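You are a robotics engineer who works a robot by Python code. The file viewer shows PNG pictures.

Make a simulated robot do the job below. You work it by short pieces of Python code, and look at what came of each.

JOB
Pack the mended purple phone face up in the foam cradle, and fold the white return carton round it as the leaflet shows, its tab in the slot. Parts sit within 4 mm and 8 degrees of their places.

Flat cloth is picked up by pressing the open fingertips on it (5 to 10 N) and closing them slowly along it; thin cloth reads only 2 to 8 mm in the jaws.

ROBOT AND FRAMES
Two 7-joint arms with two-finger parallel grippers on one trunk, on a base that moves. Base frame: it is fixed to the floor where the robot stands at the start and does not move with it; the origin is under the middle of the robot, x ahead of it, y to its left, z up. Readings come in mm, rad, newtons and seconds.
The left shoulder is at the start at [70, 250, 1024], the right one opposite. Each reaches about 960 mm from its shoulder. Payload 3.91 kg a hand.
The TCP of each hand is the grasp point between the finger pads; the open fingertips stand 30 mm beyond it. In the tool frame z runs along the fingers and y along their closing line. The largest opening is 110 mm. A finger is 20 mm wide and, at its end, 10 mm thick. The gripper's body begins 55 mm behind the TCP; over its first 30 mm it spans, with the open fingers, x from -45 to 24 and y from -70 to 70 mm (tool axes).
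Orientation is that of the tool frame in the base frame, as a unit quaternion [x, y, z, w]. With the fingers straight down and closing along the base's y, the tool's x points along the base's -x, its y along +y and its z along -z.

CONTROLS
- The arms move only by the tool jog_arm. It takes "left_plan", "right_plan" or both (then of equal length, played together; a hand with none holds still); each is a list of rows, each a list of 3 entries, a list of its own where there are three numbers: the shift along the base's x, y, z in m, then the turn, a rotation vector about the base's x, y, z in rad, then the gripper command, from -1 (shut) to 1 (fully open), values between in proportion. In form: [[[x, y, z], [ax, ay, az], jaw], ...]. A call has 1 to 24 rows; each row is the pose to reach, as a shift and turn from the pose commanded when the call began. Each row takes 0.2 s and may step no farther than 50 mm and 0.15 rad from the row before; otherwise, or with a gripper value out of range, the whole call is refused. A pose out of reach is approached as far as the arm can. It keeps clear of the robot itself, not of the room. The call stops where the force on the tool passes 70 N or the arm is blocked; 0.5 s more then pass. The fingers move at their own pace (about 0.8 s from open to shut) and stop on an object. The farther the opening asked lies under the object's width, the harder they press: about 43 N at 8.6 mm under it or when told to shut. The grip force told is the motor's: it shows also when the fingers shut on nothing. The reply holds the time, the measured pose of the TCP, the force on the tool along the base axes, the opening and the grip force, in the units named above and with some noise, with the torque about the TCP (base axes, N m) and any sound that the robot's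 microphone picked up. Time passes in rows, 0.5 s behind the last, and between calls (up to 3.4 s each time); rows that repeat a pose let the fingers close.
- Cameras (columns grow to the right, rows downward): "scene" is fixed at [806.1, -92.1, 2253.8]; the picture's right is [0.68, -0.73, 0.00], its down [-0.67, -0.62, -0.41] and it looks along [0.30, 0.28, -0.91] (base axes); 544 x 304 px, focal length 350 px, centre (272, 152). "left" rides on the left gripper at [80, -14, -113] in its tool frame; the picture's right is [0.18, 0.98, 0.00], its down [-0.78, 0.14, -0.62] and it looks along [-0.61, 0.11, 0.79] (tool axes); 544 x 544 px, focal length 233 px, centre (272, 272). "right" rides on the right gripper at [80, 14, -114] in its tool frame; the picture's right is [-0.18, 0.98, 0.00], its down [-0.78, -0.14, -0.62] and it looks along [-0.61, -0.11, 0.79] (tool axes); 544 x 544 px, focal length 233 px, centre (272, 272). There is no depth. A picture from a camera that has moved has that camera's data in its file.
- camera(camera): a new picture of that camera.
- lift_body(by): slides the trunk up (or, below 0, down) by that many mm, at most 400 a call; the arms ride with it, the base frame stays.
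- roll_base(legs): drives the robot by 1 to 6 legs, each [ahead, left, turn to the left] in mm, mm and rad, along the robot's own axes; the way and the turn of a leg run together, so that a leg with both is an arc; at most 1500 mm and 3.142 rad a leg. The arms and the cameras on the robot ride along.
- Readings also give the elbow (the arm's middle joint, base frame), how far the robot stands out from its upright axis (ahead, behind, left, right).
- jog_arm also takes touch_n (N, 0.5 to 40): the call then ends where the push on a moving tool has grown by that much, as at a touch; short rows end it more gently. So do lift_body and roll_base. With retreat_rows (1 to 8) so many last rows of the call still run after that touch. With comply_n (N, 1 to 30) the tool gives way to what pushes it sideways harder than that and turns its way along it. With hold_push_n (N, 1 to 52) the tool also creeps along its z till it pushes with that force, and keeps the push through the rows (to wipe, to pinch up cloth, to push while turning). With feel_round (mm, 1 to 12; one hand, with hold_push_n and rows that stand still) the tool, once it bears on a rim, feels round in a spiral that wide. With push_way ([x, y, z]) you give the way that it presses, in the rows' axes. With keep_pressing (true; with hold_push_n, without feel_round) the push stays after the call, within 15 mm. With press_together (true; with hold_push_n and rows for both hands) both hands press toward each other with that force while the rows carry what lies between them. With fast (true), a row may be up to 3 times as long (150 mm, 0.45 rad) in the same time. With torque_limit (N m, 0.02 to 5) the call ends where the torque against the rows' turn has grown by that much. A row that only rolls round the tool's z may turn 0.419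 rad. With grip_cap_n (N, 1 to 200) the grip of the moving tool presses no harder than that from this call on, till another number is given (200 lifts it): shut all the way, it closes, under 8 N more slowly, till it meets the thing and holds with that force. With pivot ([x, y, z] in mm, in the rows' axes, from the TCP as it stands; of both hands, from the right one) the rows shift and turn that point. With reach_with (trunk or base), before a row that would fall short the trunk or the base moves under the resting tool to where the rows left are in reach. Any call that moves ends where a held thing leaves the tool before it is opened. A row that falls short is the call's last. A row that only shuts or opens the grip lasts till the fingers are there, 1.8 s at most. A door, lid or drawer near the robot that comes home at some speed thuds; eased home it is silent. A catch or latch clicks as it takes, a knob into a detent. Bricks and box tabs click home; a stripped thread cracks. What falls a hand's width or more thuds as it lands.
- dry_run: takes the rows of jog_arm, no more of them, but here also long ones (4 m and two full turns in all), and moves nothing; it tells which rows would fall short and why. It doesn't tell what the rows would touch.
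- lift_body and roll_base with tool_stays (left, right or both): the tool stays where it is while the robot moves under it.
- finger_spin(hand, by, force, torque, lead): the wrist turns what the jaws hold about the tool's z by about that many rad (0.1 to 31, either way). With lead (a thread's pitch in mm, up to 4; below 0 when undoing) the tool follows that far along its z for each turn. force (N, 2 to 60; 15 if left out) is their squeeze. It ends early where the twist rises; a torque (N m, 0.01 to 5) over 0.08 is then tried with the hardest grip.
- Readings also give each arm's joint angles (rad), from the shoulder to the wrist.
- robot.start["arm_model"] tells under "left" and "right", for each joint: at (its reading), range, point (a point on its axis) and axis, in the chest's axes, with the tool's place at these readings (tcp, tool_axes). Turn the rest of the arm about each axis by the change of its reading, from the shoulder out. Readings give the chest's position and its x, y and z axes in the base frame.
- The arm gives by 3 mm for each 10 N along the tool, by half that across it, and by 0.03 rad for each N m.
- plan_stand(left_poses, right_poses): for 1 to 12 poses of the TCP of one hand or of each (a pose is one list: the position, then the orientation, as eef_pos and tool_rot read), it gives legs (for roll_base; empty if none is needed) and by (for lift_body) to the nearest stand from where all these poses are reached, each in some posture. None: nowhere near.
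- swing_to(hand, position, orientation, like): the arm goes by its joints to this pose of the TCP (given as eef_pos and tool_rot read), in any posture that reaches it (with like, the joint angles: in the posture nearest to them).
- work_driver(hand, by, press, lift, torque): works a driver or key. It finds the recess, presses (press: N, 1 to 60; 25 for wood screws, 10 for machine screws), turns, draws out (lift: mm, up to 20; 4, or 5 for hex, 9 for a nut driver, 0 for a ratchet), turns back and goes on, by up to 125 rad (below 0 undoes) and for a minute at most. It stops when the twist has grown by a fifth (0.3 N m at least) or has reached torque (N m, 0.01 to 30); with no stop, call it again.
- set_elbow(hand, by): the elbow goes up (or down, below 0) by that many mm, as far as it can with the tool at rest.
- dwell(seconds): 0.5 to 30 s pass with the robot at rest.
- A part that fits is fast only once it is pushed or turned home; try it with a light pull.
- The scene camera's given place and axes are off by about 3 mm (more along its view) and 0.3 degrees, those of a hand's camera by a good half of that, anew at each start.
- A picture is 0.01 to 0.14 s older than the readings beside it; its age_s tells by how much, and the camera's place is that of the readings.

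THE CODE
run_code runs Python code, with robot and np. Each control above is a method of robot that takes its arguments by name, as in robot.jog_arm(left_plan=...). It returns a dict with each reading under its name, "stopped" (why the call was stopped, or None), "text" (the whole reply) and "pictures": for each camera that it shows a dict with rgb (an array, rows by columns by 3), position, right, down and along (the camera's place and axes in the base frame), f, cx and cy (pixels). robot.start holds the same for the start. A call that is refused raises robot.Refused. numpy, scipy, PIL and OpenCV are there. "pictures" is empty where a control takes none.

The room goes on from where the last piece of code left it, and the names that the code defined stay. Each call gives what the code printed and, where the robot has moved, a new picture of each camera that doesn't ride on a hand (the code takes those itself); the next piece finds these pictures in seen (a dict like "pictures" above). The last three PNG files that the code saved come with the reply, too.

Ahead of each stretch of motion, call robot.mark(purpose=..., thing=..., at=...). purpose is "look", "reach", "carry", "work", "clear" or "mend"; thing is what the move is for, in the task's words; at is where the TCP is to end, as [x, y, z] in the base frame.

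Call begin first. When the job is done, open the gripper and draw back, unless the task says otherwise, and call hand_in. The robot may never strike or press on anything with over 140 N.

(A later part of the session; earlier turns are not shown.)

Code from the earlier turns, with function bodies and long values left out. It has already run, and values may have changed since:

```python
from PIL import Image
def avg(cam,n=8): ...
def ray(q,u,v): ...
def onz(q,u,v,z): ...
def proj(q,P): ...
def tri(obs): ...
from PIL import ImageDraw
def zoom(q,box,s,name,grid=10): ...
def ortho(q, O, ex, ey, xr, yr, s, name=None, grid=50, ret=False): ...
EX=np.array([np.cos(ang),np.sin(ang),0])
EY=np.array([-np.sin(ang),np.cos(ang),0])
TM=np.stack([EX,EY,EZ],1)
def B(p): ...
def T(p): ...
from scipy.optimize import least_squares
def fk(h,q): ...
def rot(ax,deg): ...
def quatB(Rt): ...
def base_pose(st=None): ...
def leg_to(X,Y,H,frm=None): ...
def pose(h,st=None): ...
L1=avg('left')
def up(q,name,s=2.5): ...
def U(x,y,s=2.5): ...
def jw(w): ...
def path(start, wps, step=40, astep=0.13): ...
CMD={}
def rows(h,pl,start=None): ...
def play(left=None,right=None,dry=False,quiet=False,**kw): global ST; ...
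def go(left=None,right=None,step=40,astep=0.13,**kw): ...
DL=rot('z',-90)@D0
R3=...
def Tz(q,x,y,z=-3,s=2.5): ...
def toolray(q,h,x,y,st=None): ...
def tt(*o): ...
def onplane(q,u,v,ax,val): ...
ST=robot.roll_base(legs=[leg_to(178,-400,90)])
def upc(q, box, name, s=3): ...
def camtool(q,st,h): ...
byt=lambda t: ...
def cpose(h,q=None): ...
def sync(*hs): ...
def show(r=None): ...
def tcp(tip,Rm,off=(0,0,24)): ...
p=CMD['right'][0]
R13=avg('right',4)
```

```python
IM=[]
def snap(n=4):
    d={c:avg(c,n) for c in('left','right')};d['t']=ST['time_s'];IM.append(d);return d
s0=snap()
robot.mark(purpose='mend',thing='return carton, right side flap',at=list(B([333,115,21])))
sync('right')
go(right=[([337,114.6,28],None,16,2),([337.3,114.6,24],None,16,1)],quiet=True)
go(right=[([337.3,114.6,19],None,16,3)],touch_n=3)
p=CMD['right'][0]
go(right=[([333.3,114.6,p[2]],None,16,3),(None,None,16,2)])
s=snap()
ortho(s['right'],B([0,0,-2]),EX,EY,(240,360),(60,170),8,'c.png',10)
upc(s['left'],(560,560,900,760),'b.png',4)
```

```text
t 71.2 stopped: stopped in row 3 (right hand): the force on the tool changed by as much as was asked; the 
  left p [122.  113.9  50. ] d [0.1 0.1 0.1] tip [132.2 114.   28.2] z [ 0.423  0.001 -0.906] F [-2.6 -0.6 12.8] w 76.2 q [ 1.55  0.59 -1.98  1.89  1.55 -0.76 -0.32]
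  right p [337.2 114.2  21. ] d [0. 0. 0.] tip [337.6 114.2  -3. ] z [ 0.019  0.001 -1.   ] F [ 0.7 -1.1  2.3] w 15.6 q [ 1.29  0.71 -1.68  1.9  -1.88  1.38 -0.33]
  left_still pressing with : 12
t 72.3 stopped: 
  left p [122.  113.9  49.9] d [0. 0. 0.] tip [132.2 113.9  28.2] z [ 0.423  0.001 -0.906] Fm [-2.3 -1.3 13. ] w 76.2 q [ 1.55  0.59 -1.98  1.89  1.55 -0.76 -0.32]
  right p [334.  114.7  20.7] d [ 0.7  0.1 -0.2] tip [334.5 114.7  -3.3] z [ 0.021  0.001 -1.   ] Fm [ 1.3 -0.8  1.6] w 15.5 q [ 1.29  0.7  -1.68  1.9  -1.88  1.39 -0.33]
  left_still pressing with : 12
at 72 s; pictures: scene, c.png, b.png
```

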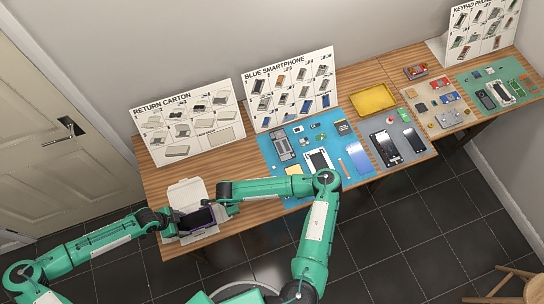

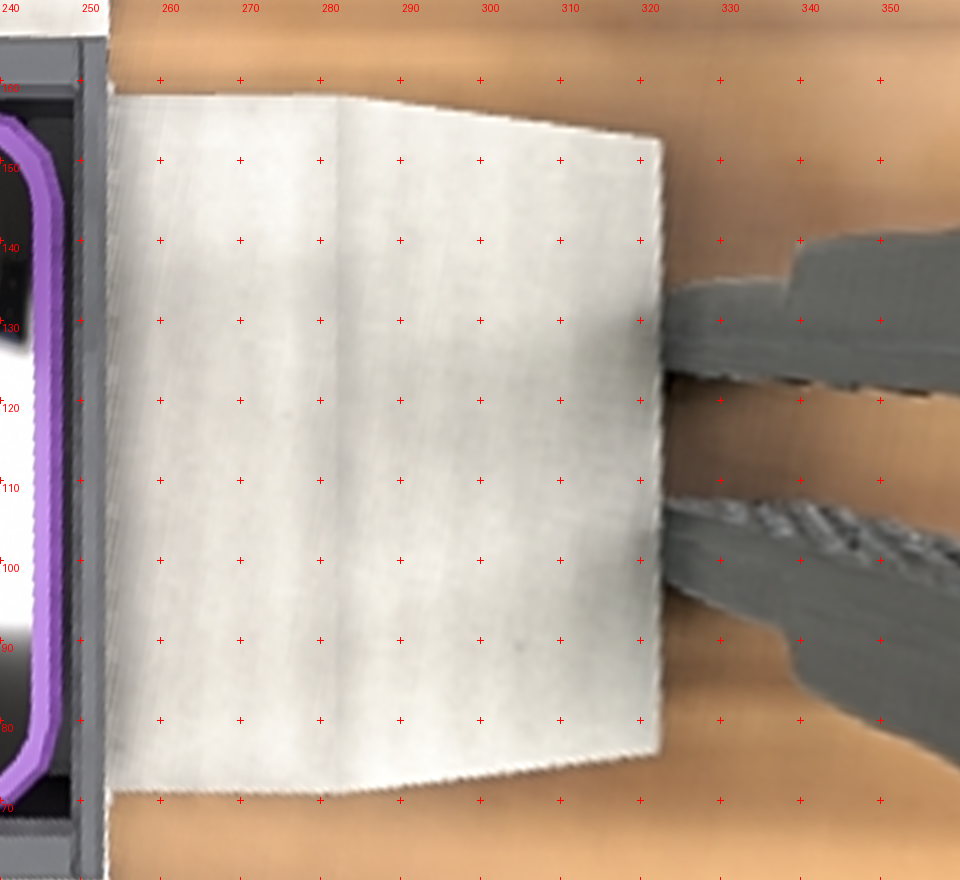

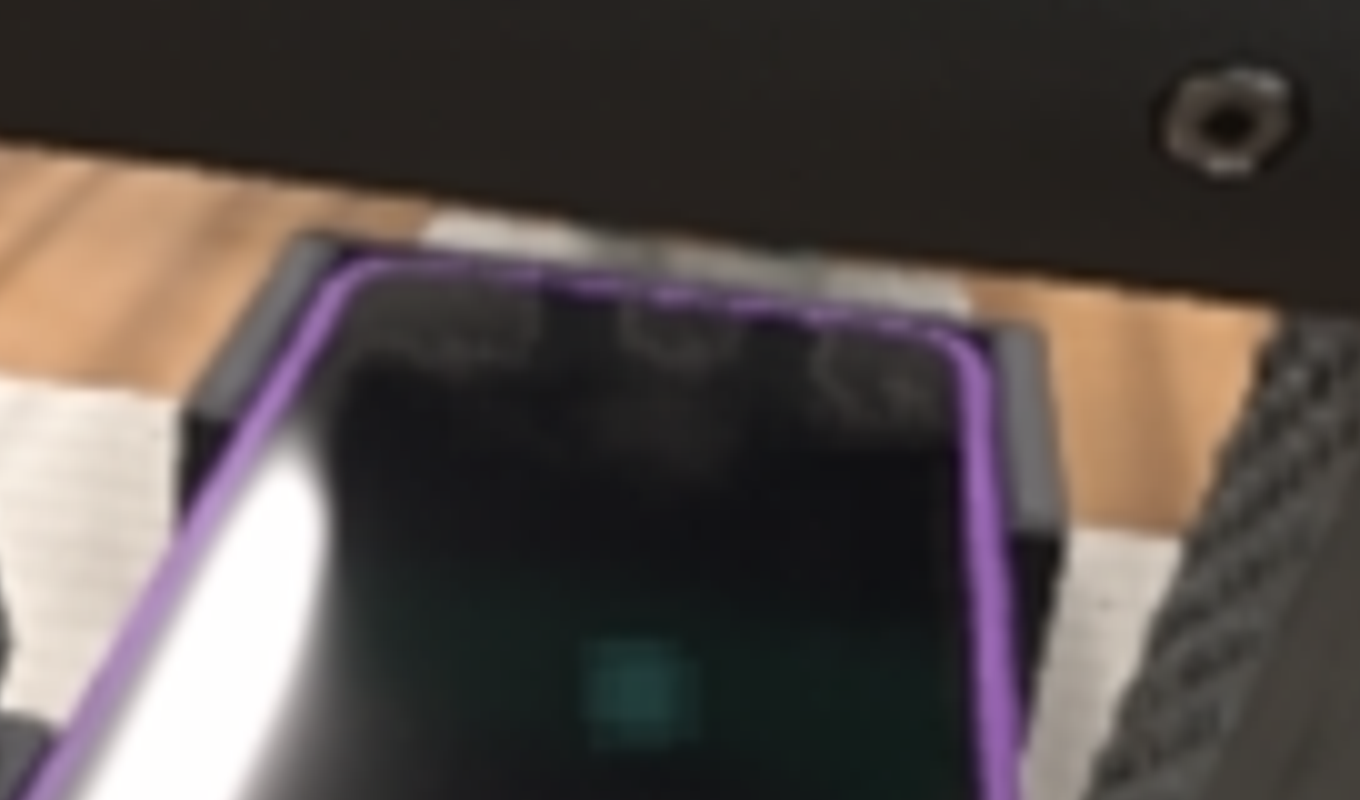

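```python
robot.mark(purpose='work',thing='return carton, right side flap',at=list(B([240,115,48])))
p=CMD['right'][0]
go(right=[(p+[-1.3,0,0.2],None,16,2),(p+[-1.6,0,2],None,16,2),(p+[-2.0,0,5],None,16,2),(None,None,16,2)])
s=snap()
ortho(s['right'],B([0,0,-2]),EX,EY,(240,360),(60,170),8,'c.png',10)
upc(s['left'],(560,560,900,760),'b.png',4)
```

```text
t 74.0 stopped: 
  left p [122.1 114.   49.9] d [0.1 0.1 0. ] tip [132.2 114.   28.2] z [ 0.423  0.001 -0.906] Fm [-2.6 -1.7 12.3] w 76.2 q [ 1.55  0.59 -1.98  1.89  1.55 -0.76 -0.32]
  right p [332.3 114.5  26.4] d [ 1.  -0.1  0.4] tip [332.8 114.5   2.4] z [ 0.024  0.001 -1.   ] Fm [ 3.5  0.6 -0.1] w 15.5 q [ 1.3   0.7  -1.68  1.91 -1.88  1.4  -0.32]
  left_still pressing with : 12
at 74 s; pictures: scene, c.png, b.png
```

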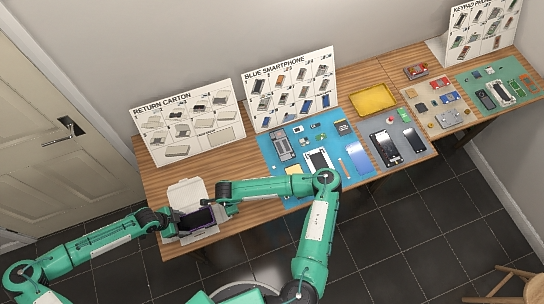

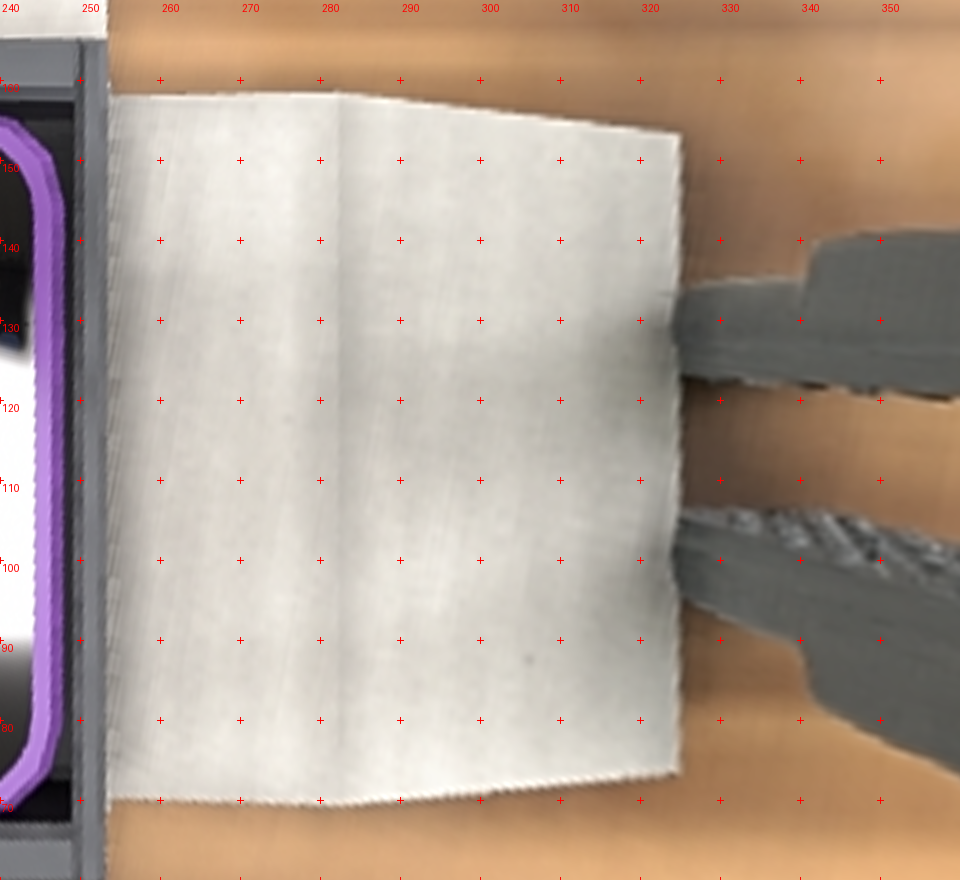

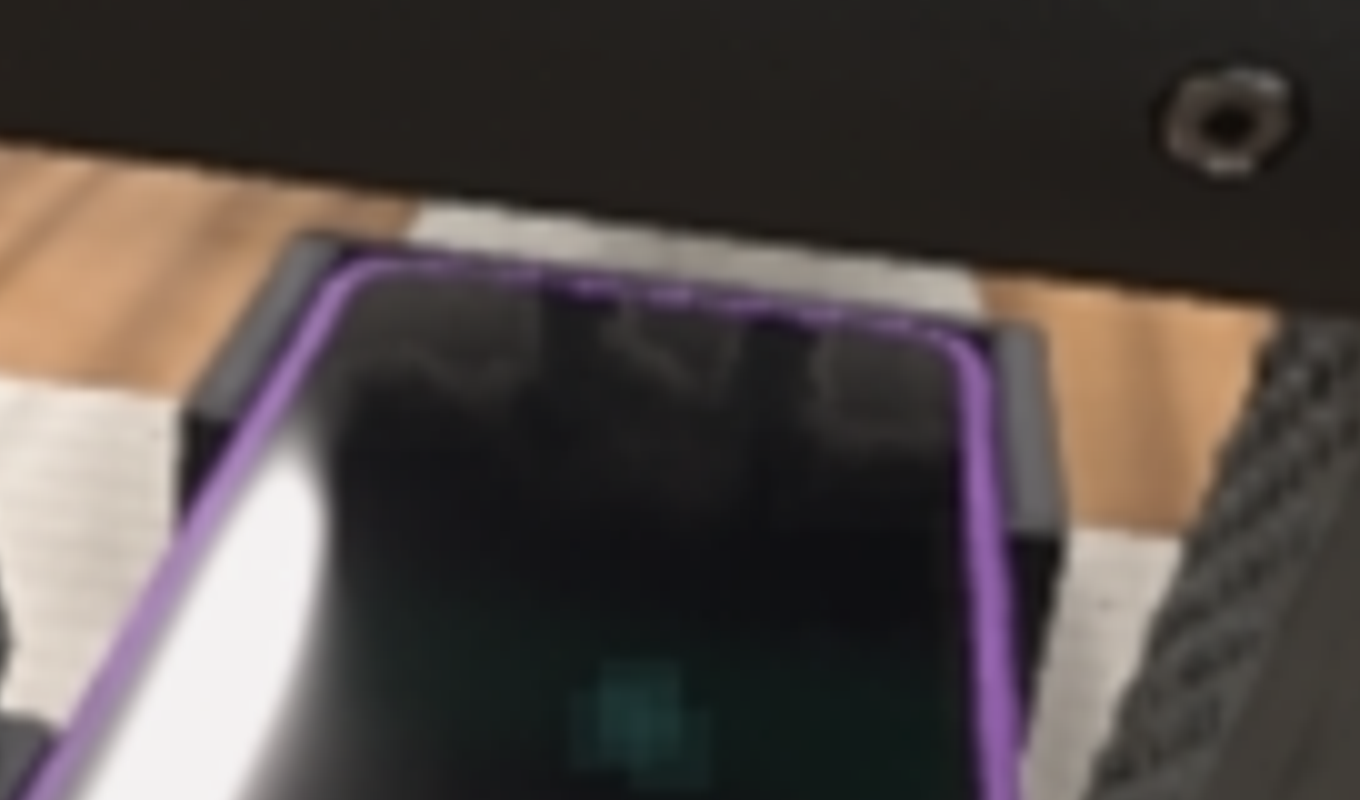

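```python
ER=np.array([12.5,0,24.])
def RR(l): return rot('y',l)@DL
p,Rm=CMD['right'];c=p+Rm@[12.5,0,22.5];H=np.array([254,114.6,-2.5]);d=c-H
r0=np.hypot(d[0],d[2]);th0=np.degrees(np.arctan2(d[2],d[0]));print(c,r0,th0)
w=[]
for i,th in enumerate(np.linspace(th0,33,10)[1:]):
    l=-1+31*max(0,(i-0.5))/7.5; r=r0-0.15*i
    w.append((tcp(H+r*np.array([np.cos(np.radians(th)),0,np.sin(np.radians(th))]),RR(l),[12.5,0,22.5]),RR(l),16))
w+=[(tcp([295,114.6,27],RR(30),ER),RR(30),16,2),(tcp([280,114.6,22],RR(30),ER),RR(30),16,2)]
go(right=w)
s=snap();up(s['right'],'a.png',2);up(s['left'],'b.png',2)
```

```text
[319.241 114.585   3.241] 65.4931519320616 5.028478002838597
t 77.0 stopped: 
  left p [122.3 113.6  48.9] d [ 0.3 -0.3 -1. ] tip [132.4 113.6  27.1] z [ 0.42   0.    -0.907] F [-5.3 -0.9 12.7] w 76.2 q [ 1.55  0.6  -1.98  1.89  1.55 -0.76 -0.32]
  right p [311.8 115.2  38.6] d [9.  0.6 2.1] tip [300.  115.2  17.8] z [-0.494  0.001 -0.869] F [14.4 -1.5  9.2] w 15.3 q [ 1.13  0.87 -1.5   1.92 -1.64  0.98 -0.61]
  left_still pressing with : 12
at 77 s; pictures: scene, a.png, b.png
```

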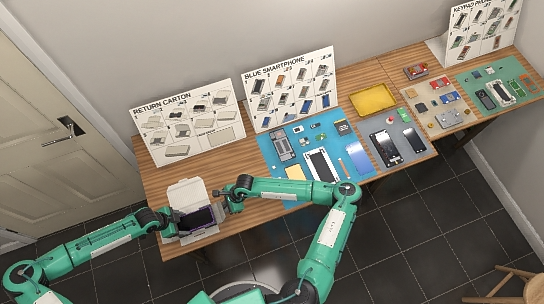

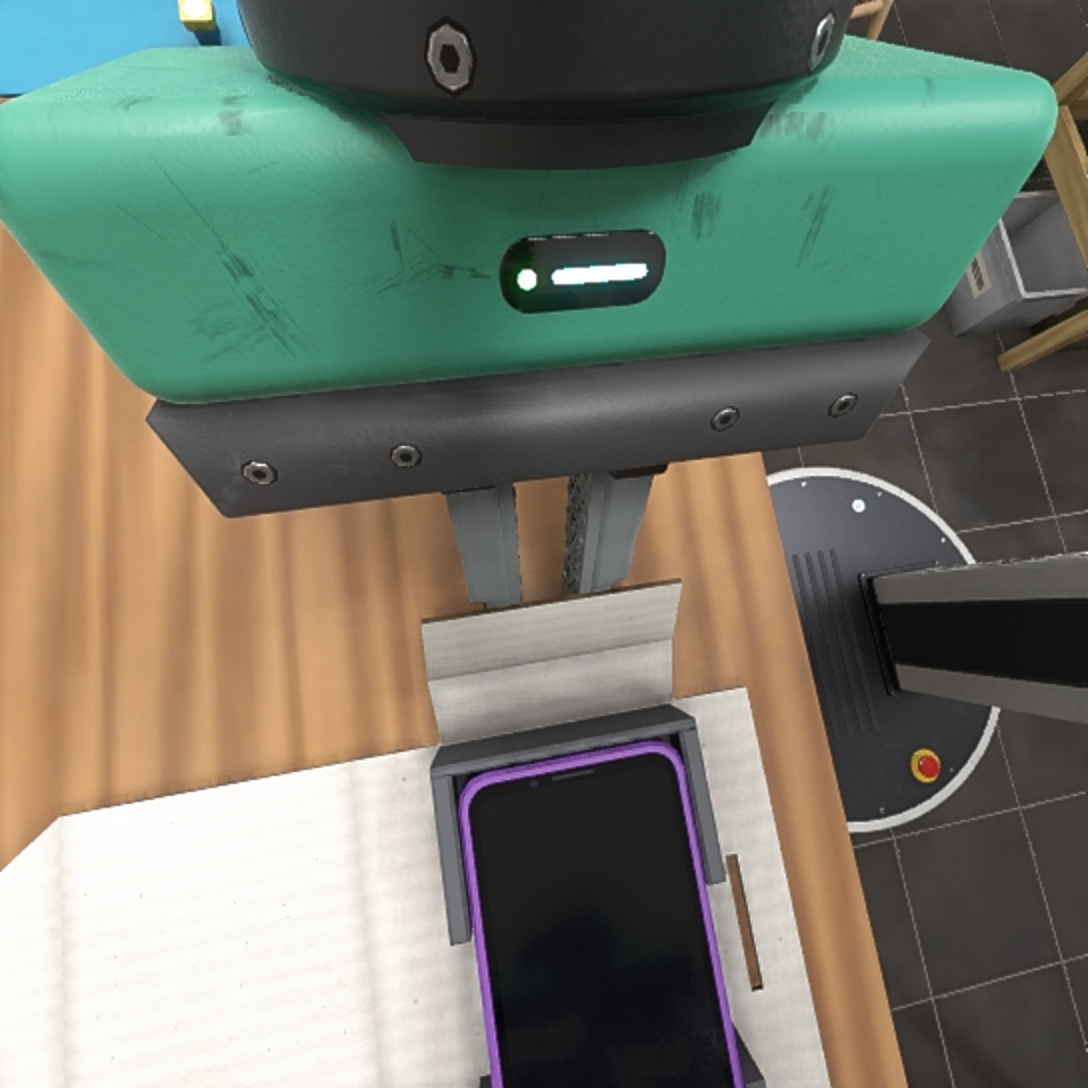

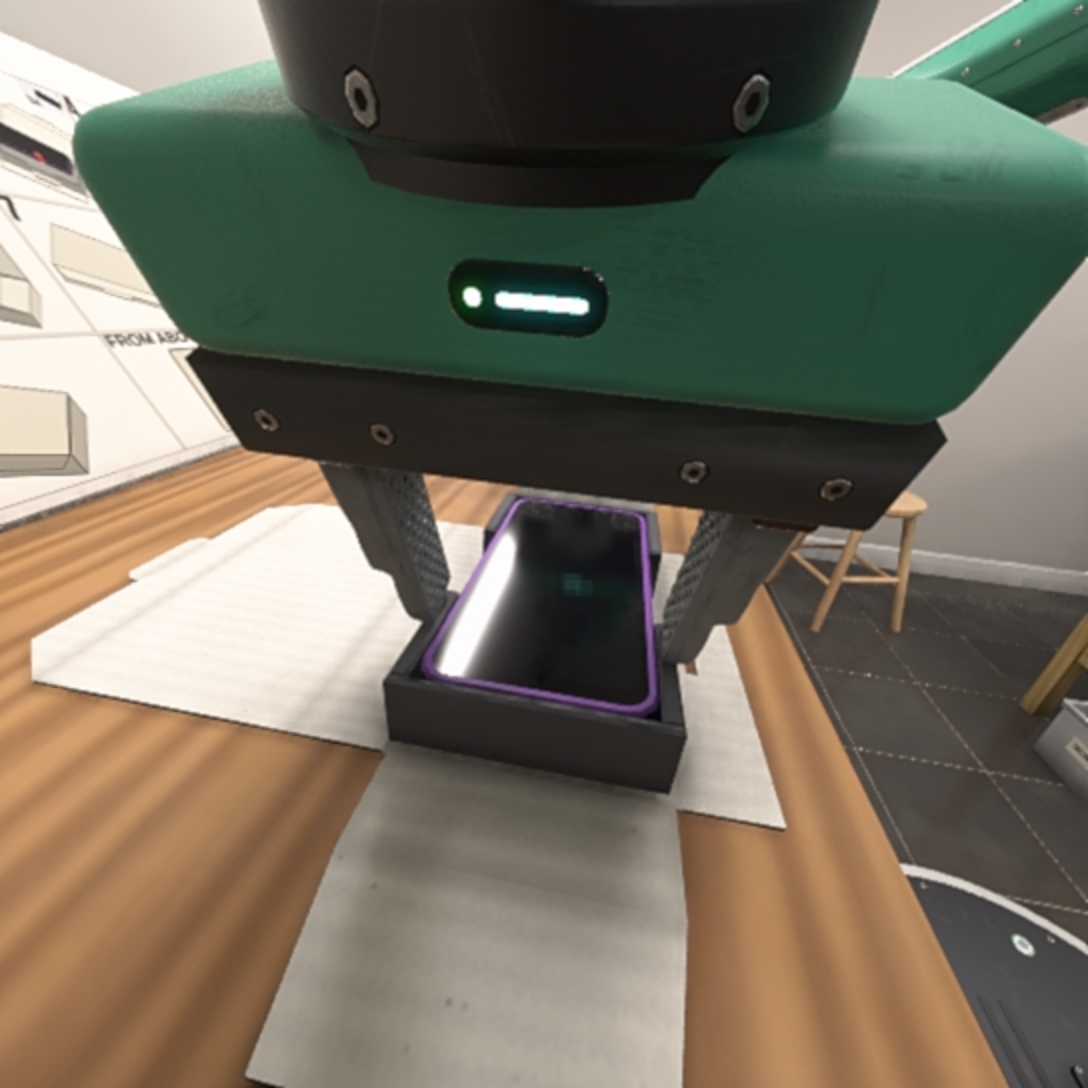

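```python
def pol(H,r,th,sx=1): return H+r*np.array([sx*np.cos(np.radians(th)),0,np.sin(np.radians(th))])
w=[(tcp(pol(H,68.5,46),RR(30),[12.5,0,0]),RR(30),16,2)]
for th,l in((53,33),(60,36),(66,38)): w.append((tcp(pol(H,69,th),RR(l),[12.5,0,0]),RR(l),16))
w+=[(tcp([263,114.6,24],RR(38),ER),RR(38),16,2),(tcp([257.5,114.6,21],RR(38),ER),RR(38),16,2),(None,None,16,2)]
go(right=w)
s=snap();upc(s['right'],(440,600,1000,1100),'a.png',2.4)
```

```text
t 79.3 stopped: 
  left p [120.3 114.7  50.8] d [-1.6  0.8  0.9] tip [130.5 114.7  29. ] z [ 0.423  0.001 -0.906] Fm [-3.5 -2.1 11.2] w 76.2 q [ 1.55  0.6  -1.98  1.89  1.55 -0.76 -0.32]
  right p [281.6 116.   32.7] d [-0.5  1.4  0.5] tip [266.7 115.9  13.9] z [-0.62  -0.005 -0.785] Fm [ 2.4 -0.1 -0.1] w 15.3 q [ 1.07  0.85 -1.48  1.89 -1.56  0.84 -0.7 ]
  left_still pressing with : 12
at 79 s; pictures: scene, a.png
```

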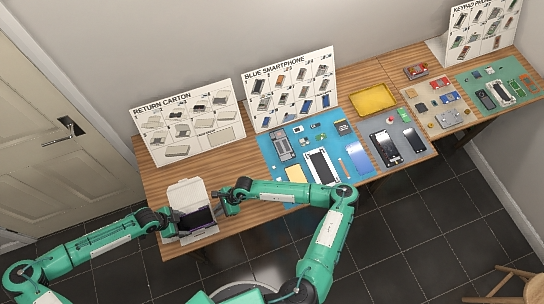

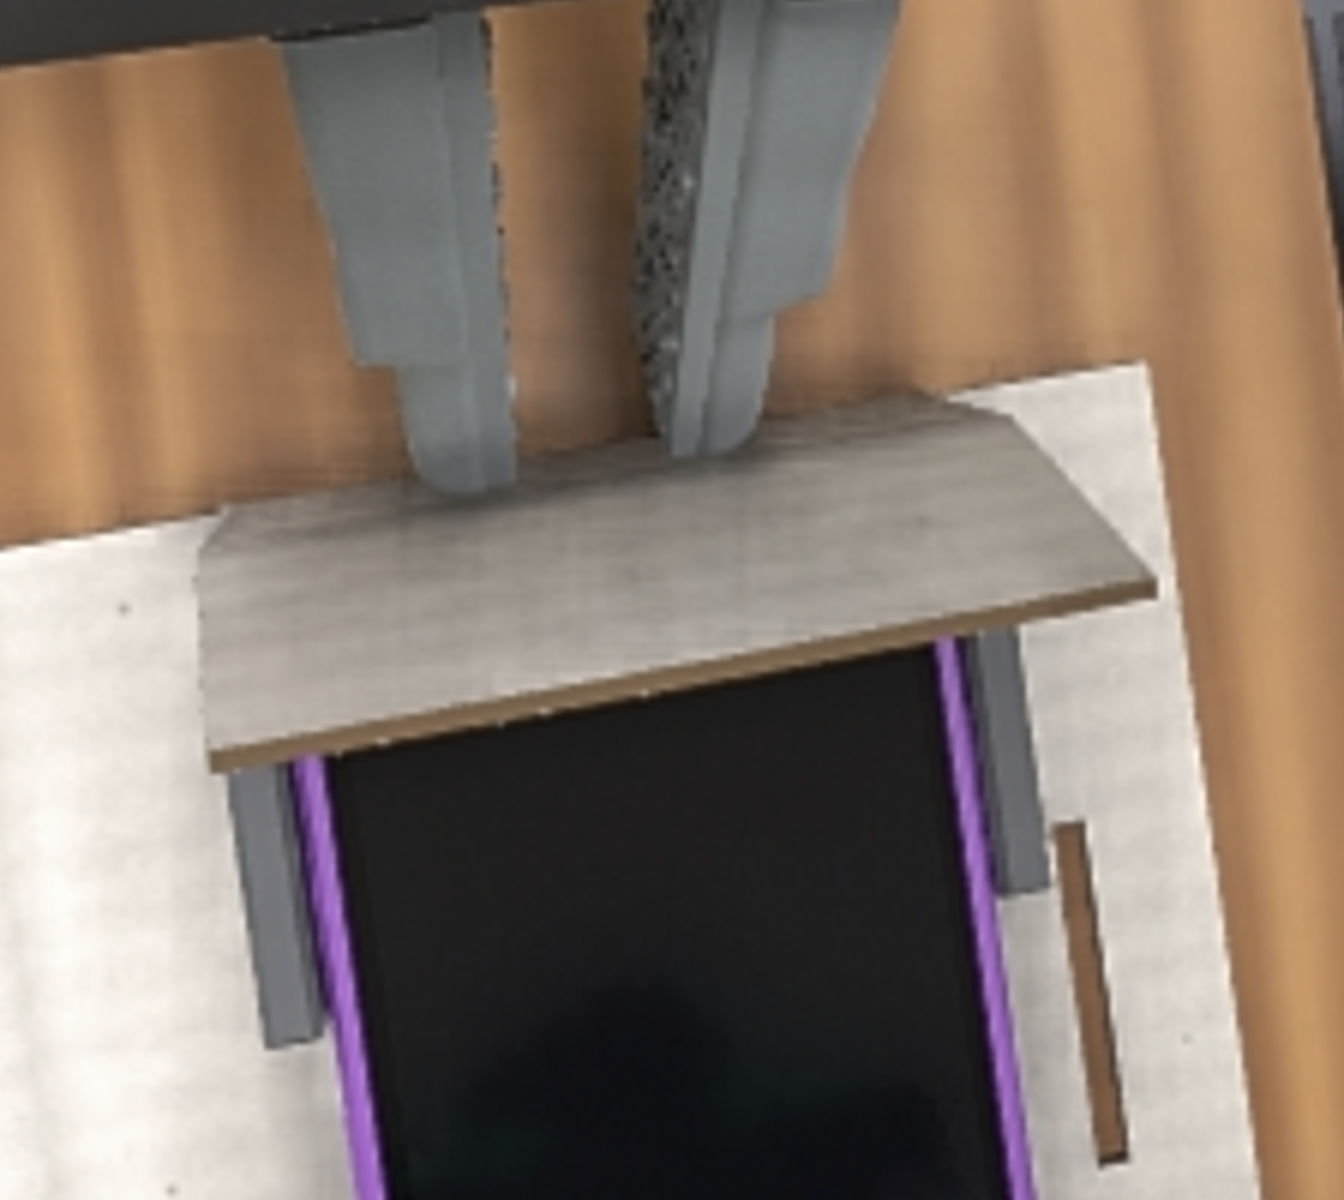

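```python
CP=dict(cx=173.,cy=114.5,yaw=0.,z=-2.4,rw=80.,rd=20.,lw=0.,ld=0.,fw=0.,bw=0.,lid=0.,fl=0.,tab=0.)
DM=dict(a=81.,b=45.7,sw=28.4,sd=39.6,fw=29.3,bw=30.7,lid=93.7,fl=21.5,tab=9.8)
def carton(P):
    D=DM;pts={};polys=[];c=lambda a:np.cos(np.radians(a));s=lambda a:np.sin(np.radians(a))
    def add(names,ps):
        for n,p in zip(names,ps): pts[n]=np.array(p,float)
    add(['bLF','bRF','bRB','bLB'],[(-D['a'],-D['b'],0),(D['a'],-D['b'],0),(D['a'],D['b'],0),(-D['a'],D['b'],0)]);polys.append(['bLF','bRF','bRB','bLB'])
    for k,sx in(('r',1),('l',-1)):
        w,d=P[k+'w'],P[k+'w']+P[k+'d'];x1=D['a']+D['sw']*c(w);z1=D['sw']*s(w);x2=x1+D['sd']*c(d);z2=z1+D['sd']*s(d)
        add([k+'0F',k+'0B',k+'1F',k+'1B',k+'2F',k+'2B'],[(sx*D['a'],-43.7,0),(sx*D['a'],43.7,0),(sx*x1,-43.7,z1),(sx*x1,43.7,z1),(sx*x2,-38,z2),(sx*x2,38,z2)])
        polys+=[[k+'0F',k+'1F',k+'1B',k+'0B'],[k+'1F',k+'2F',k+'2B',k+'1B']]
    f=lambda x,r:(x,-D['b']-r*c(P['fw']),r*s(P['fw']))
    add(['fL','fR','s0L','s0R','s1R','s1L'],[f(-D['a'],D['fw']),f(D['a'],D['fw']),f(-23,7.5),f(23,7.5),f(23,12),f(-23,12)]);polys+=[['bLF','fL','fR','bRF'],['s0L','s0R','s1R','s1L']]
    y,z,a=D['b'],0,0;prev=['bLB','bRB']
    for k,hw in(('bw',D['a']),('lid',D['a']),('fl',65.3),('tab',17.2)):
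        a+=P[k]
        if k=='tab':
            add(['t0L','t0R','t1L','t1R'],[(-21,y,z),(21,y,z),(-21,y+5*c(a),z+5*s(a)),(21,y+5*c(a),z+5*s(a))]);polys.append(['t0L','t1L','t1R','t0R']);prev=['t1L','t1R']
        y+=D[k]*c(a);z+=D[k]*s(a);add([k+'L',k+'R'],[(-hw,y,z),(hw,y,z)]);polys.append([prev[0],k+'L',k+'R',prev[1]]);prev=[k+'L',k+'R']
    Rz=rot('z',P['yaw']);o=np.array([P['cx'],P['cy'],P['z']])
    return {k:o+Rz@v for k,v in pts.items()},polys
def UP(q,P): uv=proj(q,B(P));return (544-uv)*2.5
def over(q,box,name,s=2.4,P=None,extra=()):
    im=Image.fromarray(q['rgb']).rotate(180).resize((int((box[2]-box[0])*s),int((box[3]-box[1])*s)),Image.BICUBIC,box=[v/2.5 for v in box])
    pts,polys=carton(P or CP);d=ImageDraw.Draw(im)
    for pl in polys:
        for a,b in zip(pl,pl[1:]+pl[:1]):
            L=np.linspace(pts[a],pts[b],max(2,int(np.linalg.norm(pts[a]-pts[b])/2)));ok=((B(L)-q['position'])@q['along'])>10
            for x,y in (UP(q,L[ok])-box[:2])*s: d.ellipse([x-1,y-1,x+1,y+1],fill=(255,0,0))
    for e in extra:
        x,y=(UP(q,e)-box[:2])*s;d.ellipse([x-3,y-3,x+3,y+3],fill=(0,255,255))
    im.save(name)
def fit(obs,free,upd=True):
    # obs: (q,box,s,{name:(x,y)})
    def res(v):
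        P=dict(CP);P.update(zip(free,v));pts,_=carton(P);r=[]
        for q,box,s,d in obs:
            for k,xy in d.items(): r+=list((UP(q,pts[k])-(np.array(xy)/s+box[:2]))/2.5)
        return r
    o=least_squares(res,[CP[k] for k in free]);P=dict(zip(free,o.x.round(1).tolist()));print(P,'rms px',np.sqrt(np.mean(o.fun**2)).round(2))
    if upd: CP.update(P)
bx=(440,600,1000,1100)
fit([(s['right'],bx,2.4,{'fR':(1147,361),'r2F':(1157,588),'r2B':(211,762),'r1F':(1010,420),'r1B':(200,556),'s1R':(1083,820),'s1L':(1129,1161)})],['cx','cy','yaw','rw','rd'])
over(s['right'],(100,600,1100,1360),'a.png',1.4)
```

```text
{'cx': 173.5, 'cy': 114.4, 'yaw': 0.2, 'rw': 86.4, 'rd': 13.1} rms px 0.13
at 79 s; pictures: a.png
```

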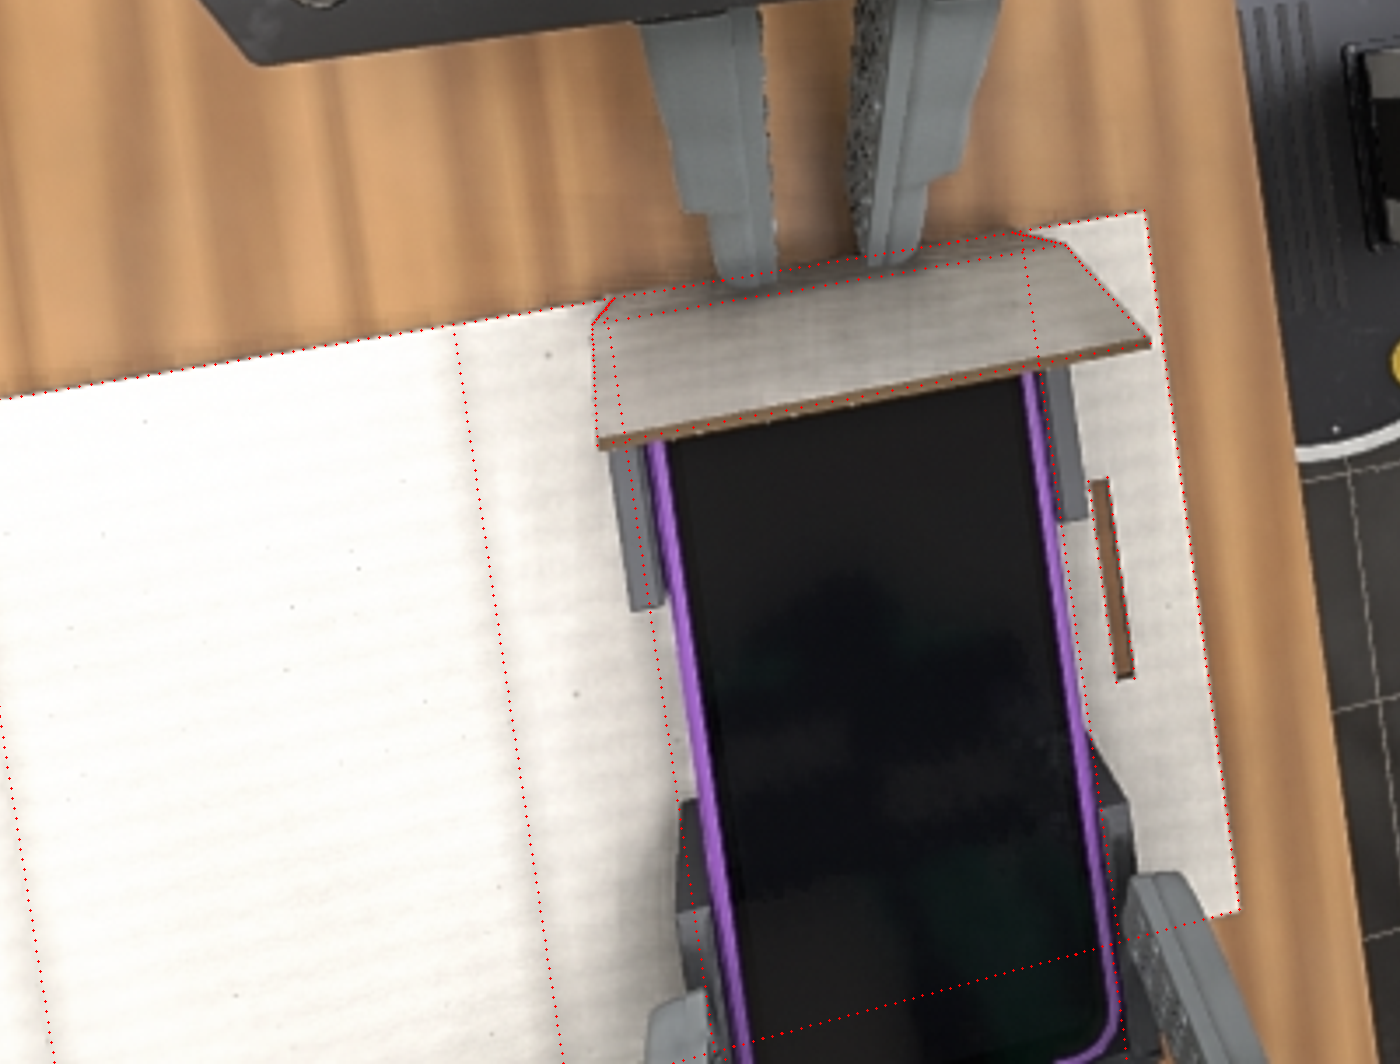

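```python
p=CMD['right'][0]
go(right=[(p+[-4,0,0],None,16,2),(None,None,16,3)])
s=snap();upc(s['right'],bx,'a.png',2.4)
robot.mark(purpose='reach',thing='foam cradle (hold it down)',at=list(B([225,115,46])))
go(right=[(p+[10,0,3],None,16,1),(p+[16,0,20],None,30,1)])
s2=snap();upc(s2['right'],bx,'b.png',2.4)
```

```text
t 80.4 stopped: 
  left p [120.4 114.7  50.8] d [-1.6  0.8  0.9] tip [130.5 114.7  29. ] z [ 0.421  0.001 -0.907] Fm [-4.4 -1.8 10.9] w 76.2 q [ 1.55  0.6  -1.98  1.89  1.55 -0.76 -0.32]
  right p [280.6 116.   33.4] d [2.5 1.4 1.2] tip [265.8 116.   14.5] z [-0.615 -0.001 -0.789] Fm [ 5.8  0.2 -0.2] w 15.3 q [ 1.07  0.84 -1.48  1.89 -1.57  0.85 -0.68]
  left_still pressing with : 12
t 81.7 stopped: 
  left p [120.3 114.7  50.8] d [-1.7  0.8  0.9] tip [130.4 114.7  29. ] z [ 0.423  0.001 -0.906] F [-3.2 -1.3 11.3] w 76.2 q [ 1.54  0.6  -1.98  1.89  1.55 -0.76 -0.32]
  right p [298.2 114.7  51.8] d [ 0.1  0.1 -0.4] tip [283.5 114.7  32.8] z [-0.614 -0.003 -0.79 ] F [-0.1 -0.4  0.5] w 30.4 q [ 1.09  0.89 -1.46  1.92 -1.53  0.88 -0.7 ]
  left_still pressing with : 12
at 82 s; pictures: scene, a.png, b.png
```

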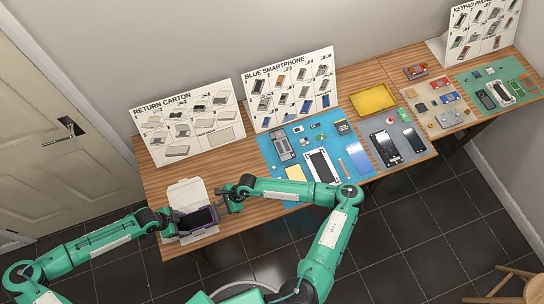

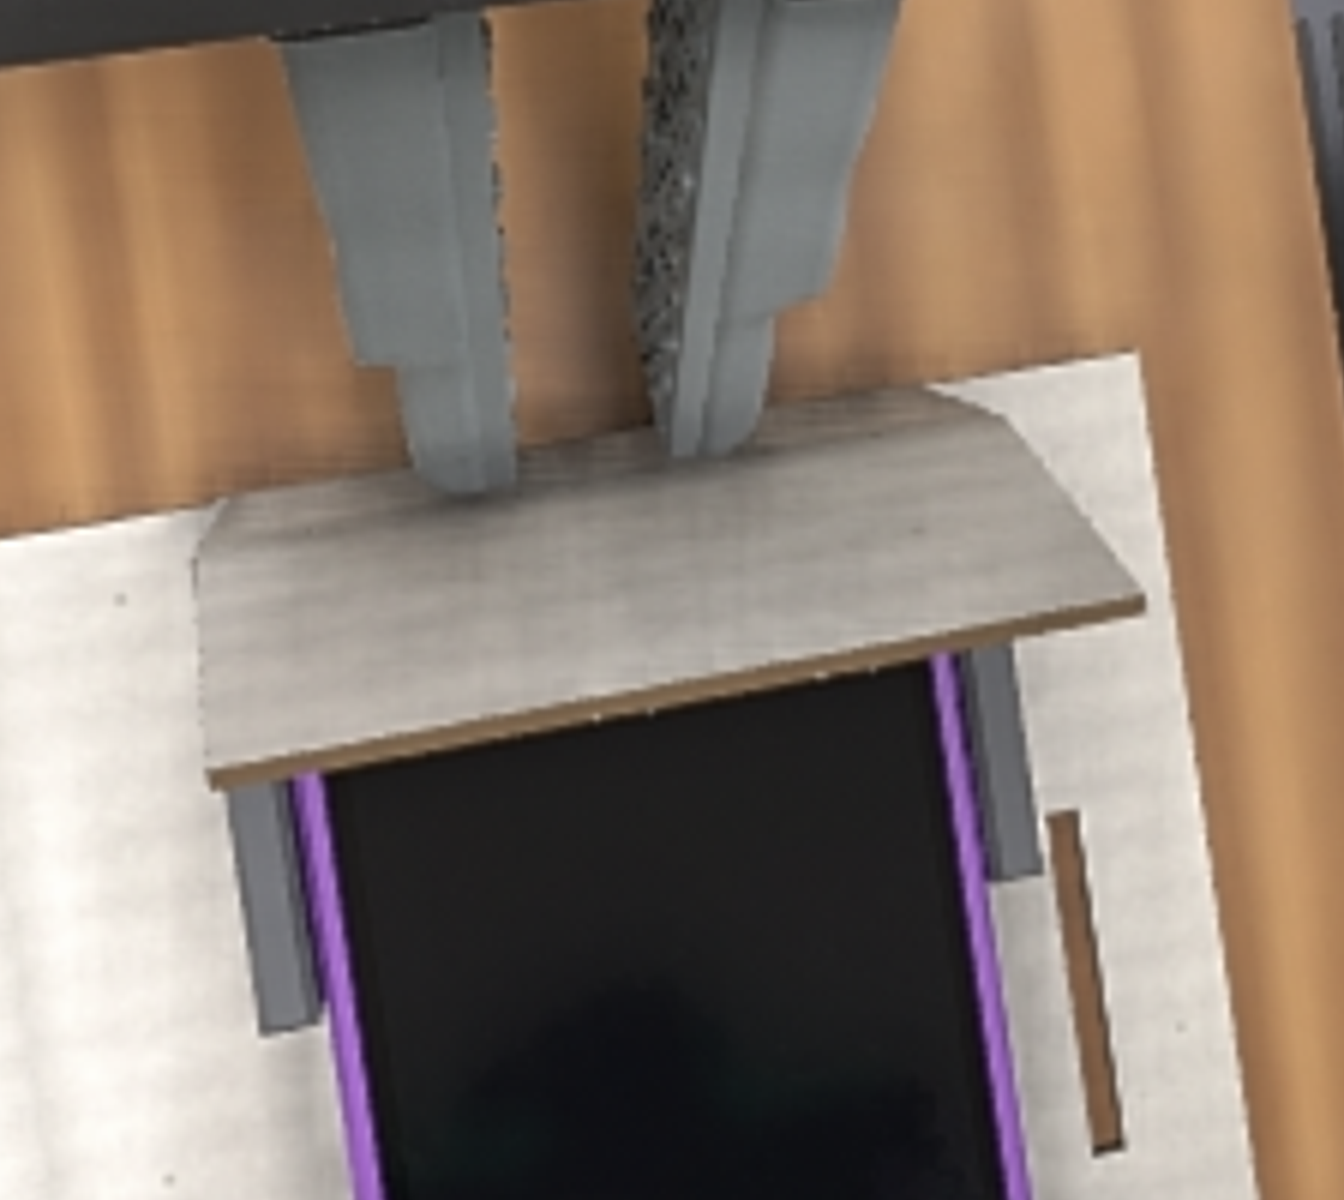

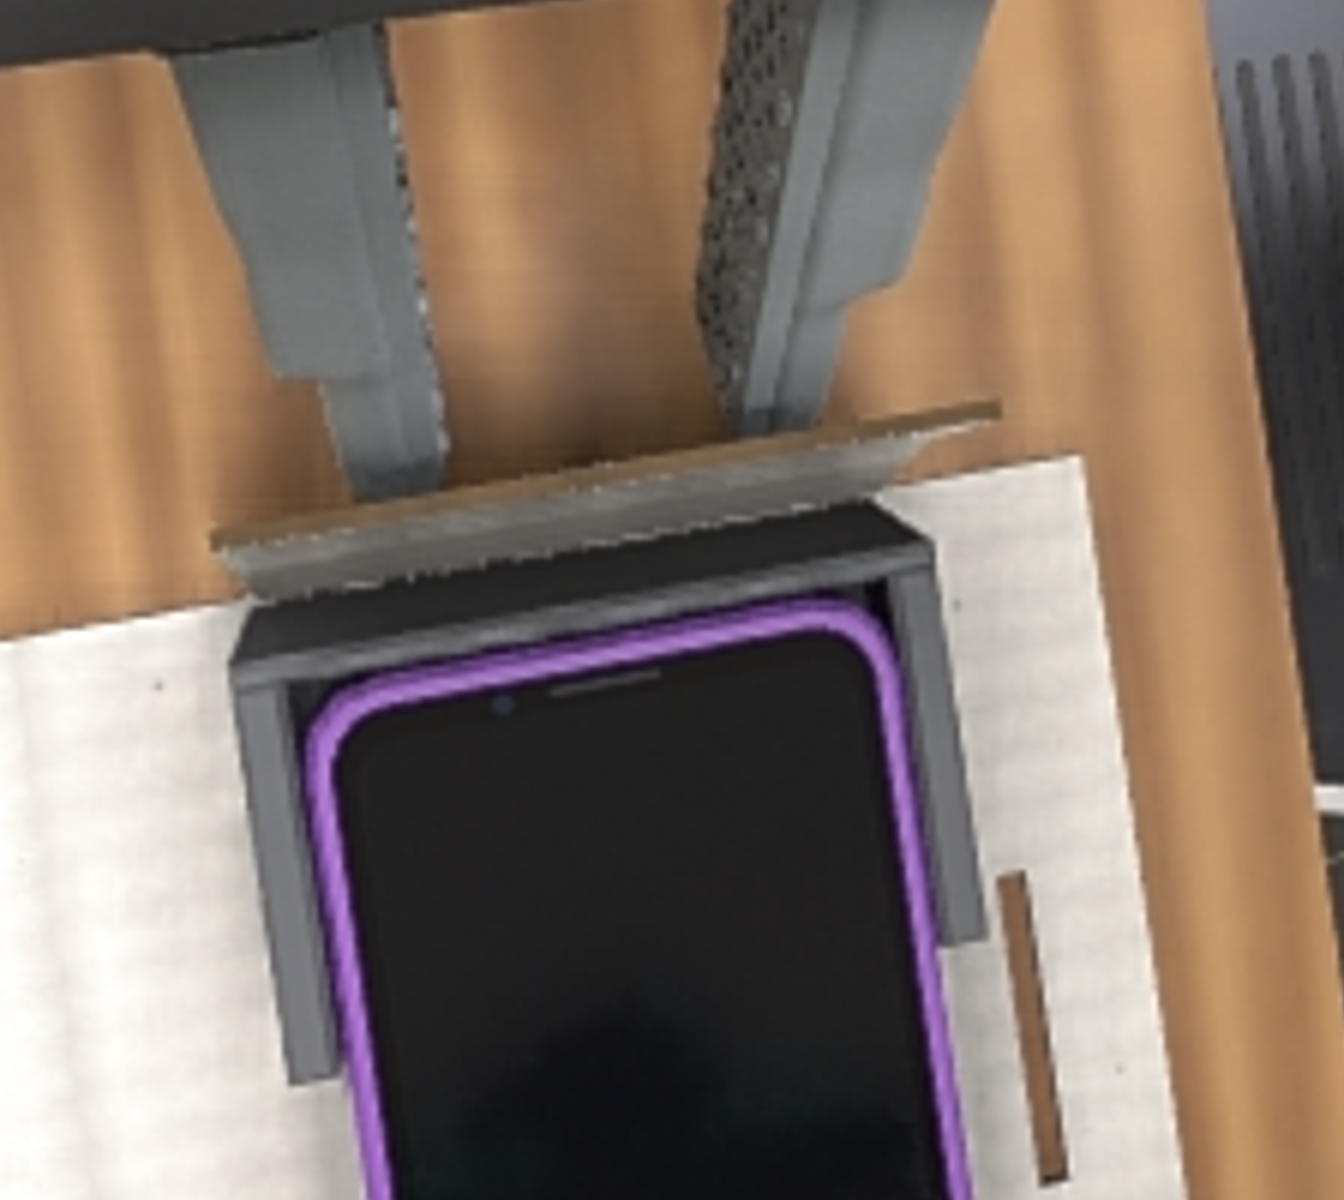

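```python
fit([(s['right'],bx,2.4,{'fR':(1139,351),'r2F':(1145,601),'r2B':(209,779),'r1F':(1004,420),'r1B':(196,558),'s1R':(1077,810),'s1L':(1125,1150)})],['cx','cy','yaw','rw','rd'])
CP['rw']=70
fit([(s2['right'],bx,2.4,{'fR':(1083,455),'r2F':(1001,409),'r2B':(212,539),'r1F':(925,440),'s1R':(1023,870),'s1L':(1067,1181)})],['cx','cy','yaw','rw','rd'])
```

```text
{'cx': 174.0, 'cy': 115.2, 'yaw': 0.1, 'rw': 89.7, 'rd': 12.1} rms px 0.3
{'cx': 175.2, 'cy': 115.6, 'yaw': -0.2, 'rw': 65.9, 'rd': 9.1} rms px 0.44
at 82 s; pictures: none, as the robot has not moved
```

```python
def toolray2(q,h,x,y):
    p,Rm=cpose(h,q);o,d=ray(q,*U(x,y));return Rm.T@(T(o)-p),Rm.T@(d@TM)
for h,q,wd,prs in(('left',L1,110,[((485,768),(896,834)),((508,712),(893,772))]),('right',R3,100.3,[((490,832),(872,765)),((491,760),(845,710))])):
    for a,b in prs:
        o,d1=toolray2(q,h,*a);_,d2=toolray2(q,h,*b);d1/=d1[2];d2/=d2[2];t=wd/abs(d1[1]-d2[1]);print(h,o+t*d1,o+t*d2)
def RL(l): return rot('y',-l)@DL
EL=np.array([-9.,0,24])
sync()
pl=CMD['left'][0]
robot.mark(purpose='reach',thing='return carton, left side flap',at=list(B([-25,78,5])))
a=dict(left=[(pl+[-4,0,18],None,76,2),(pl+[-50,-8,30],RL(30),30,2),(tcp([-5,79,25],RL(45),EL),RL(45),16,5)],
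       right=[(tcp([300,114.6,60],RR(36)),RR(36),86,2),(tcp([290,114.6,90],RR(30)),RR(30),86,2),(tcp([230,114.6,90],RR(22)),RR(22),86,2),(tcp([178,114.8,55],RR(18)),RR(18),86,3),(tcp([177,114.8,32],RR(18)),RR(18),86,3)])
r=go(**a,dry=True)
if 'fall short' not in r['text']:
    go(**a)
    s=snap();over(s['right'],(300,560,1100,1360),'a.png',1.5);up(s['left'],'b.png',2)
    ortho(s['right'],B([0,0,21.5]),EX,EY,(70,270),(50,180),6,'c.png',10)
```

```text
left [10.645 52.319 27.791] [ 10.088 -57.681  27.791]
left [-7.881 52.489 27.172] [ -7.618 -57.511  27.172]
right [13.735 50.767 22.26 ] [ 12.708 -49.533  22.26 ]
right [-7.698 51.154 23.252] [ -6.304 -49.146  23.252]
every row is in reach
t 85.2 stopped: 
  left p [-25.1  79.4  28.4] d [ 3.2  0.4 -7.2] tip [-8.1 79.4 11.4] z [ 0.708  0.003 -0.706] F [-0.2 -0.1 -0.2] w 16.4 q [ 1.27  1.09 -1.82  1.94  2.01 -0.62 -1.15]
  right p [184.6 112.7  54.5] d [ 0.2 -2.1 -0.4] tip [177.1 112.8  31.7] z [-0.314  0.002 -0.949] F [-0.5 -0.6 -0.5] w 86.2 q [ 1.26  0.51 -1.59  1.86 -1.82  1.17 -0.23]
at 85 s; pictures: scene, a.png, b.png, c.png
```

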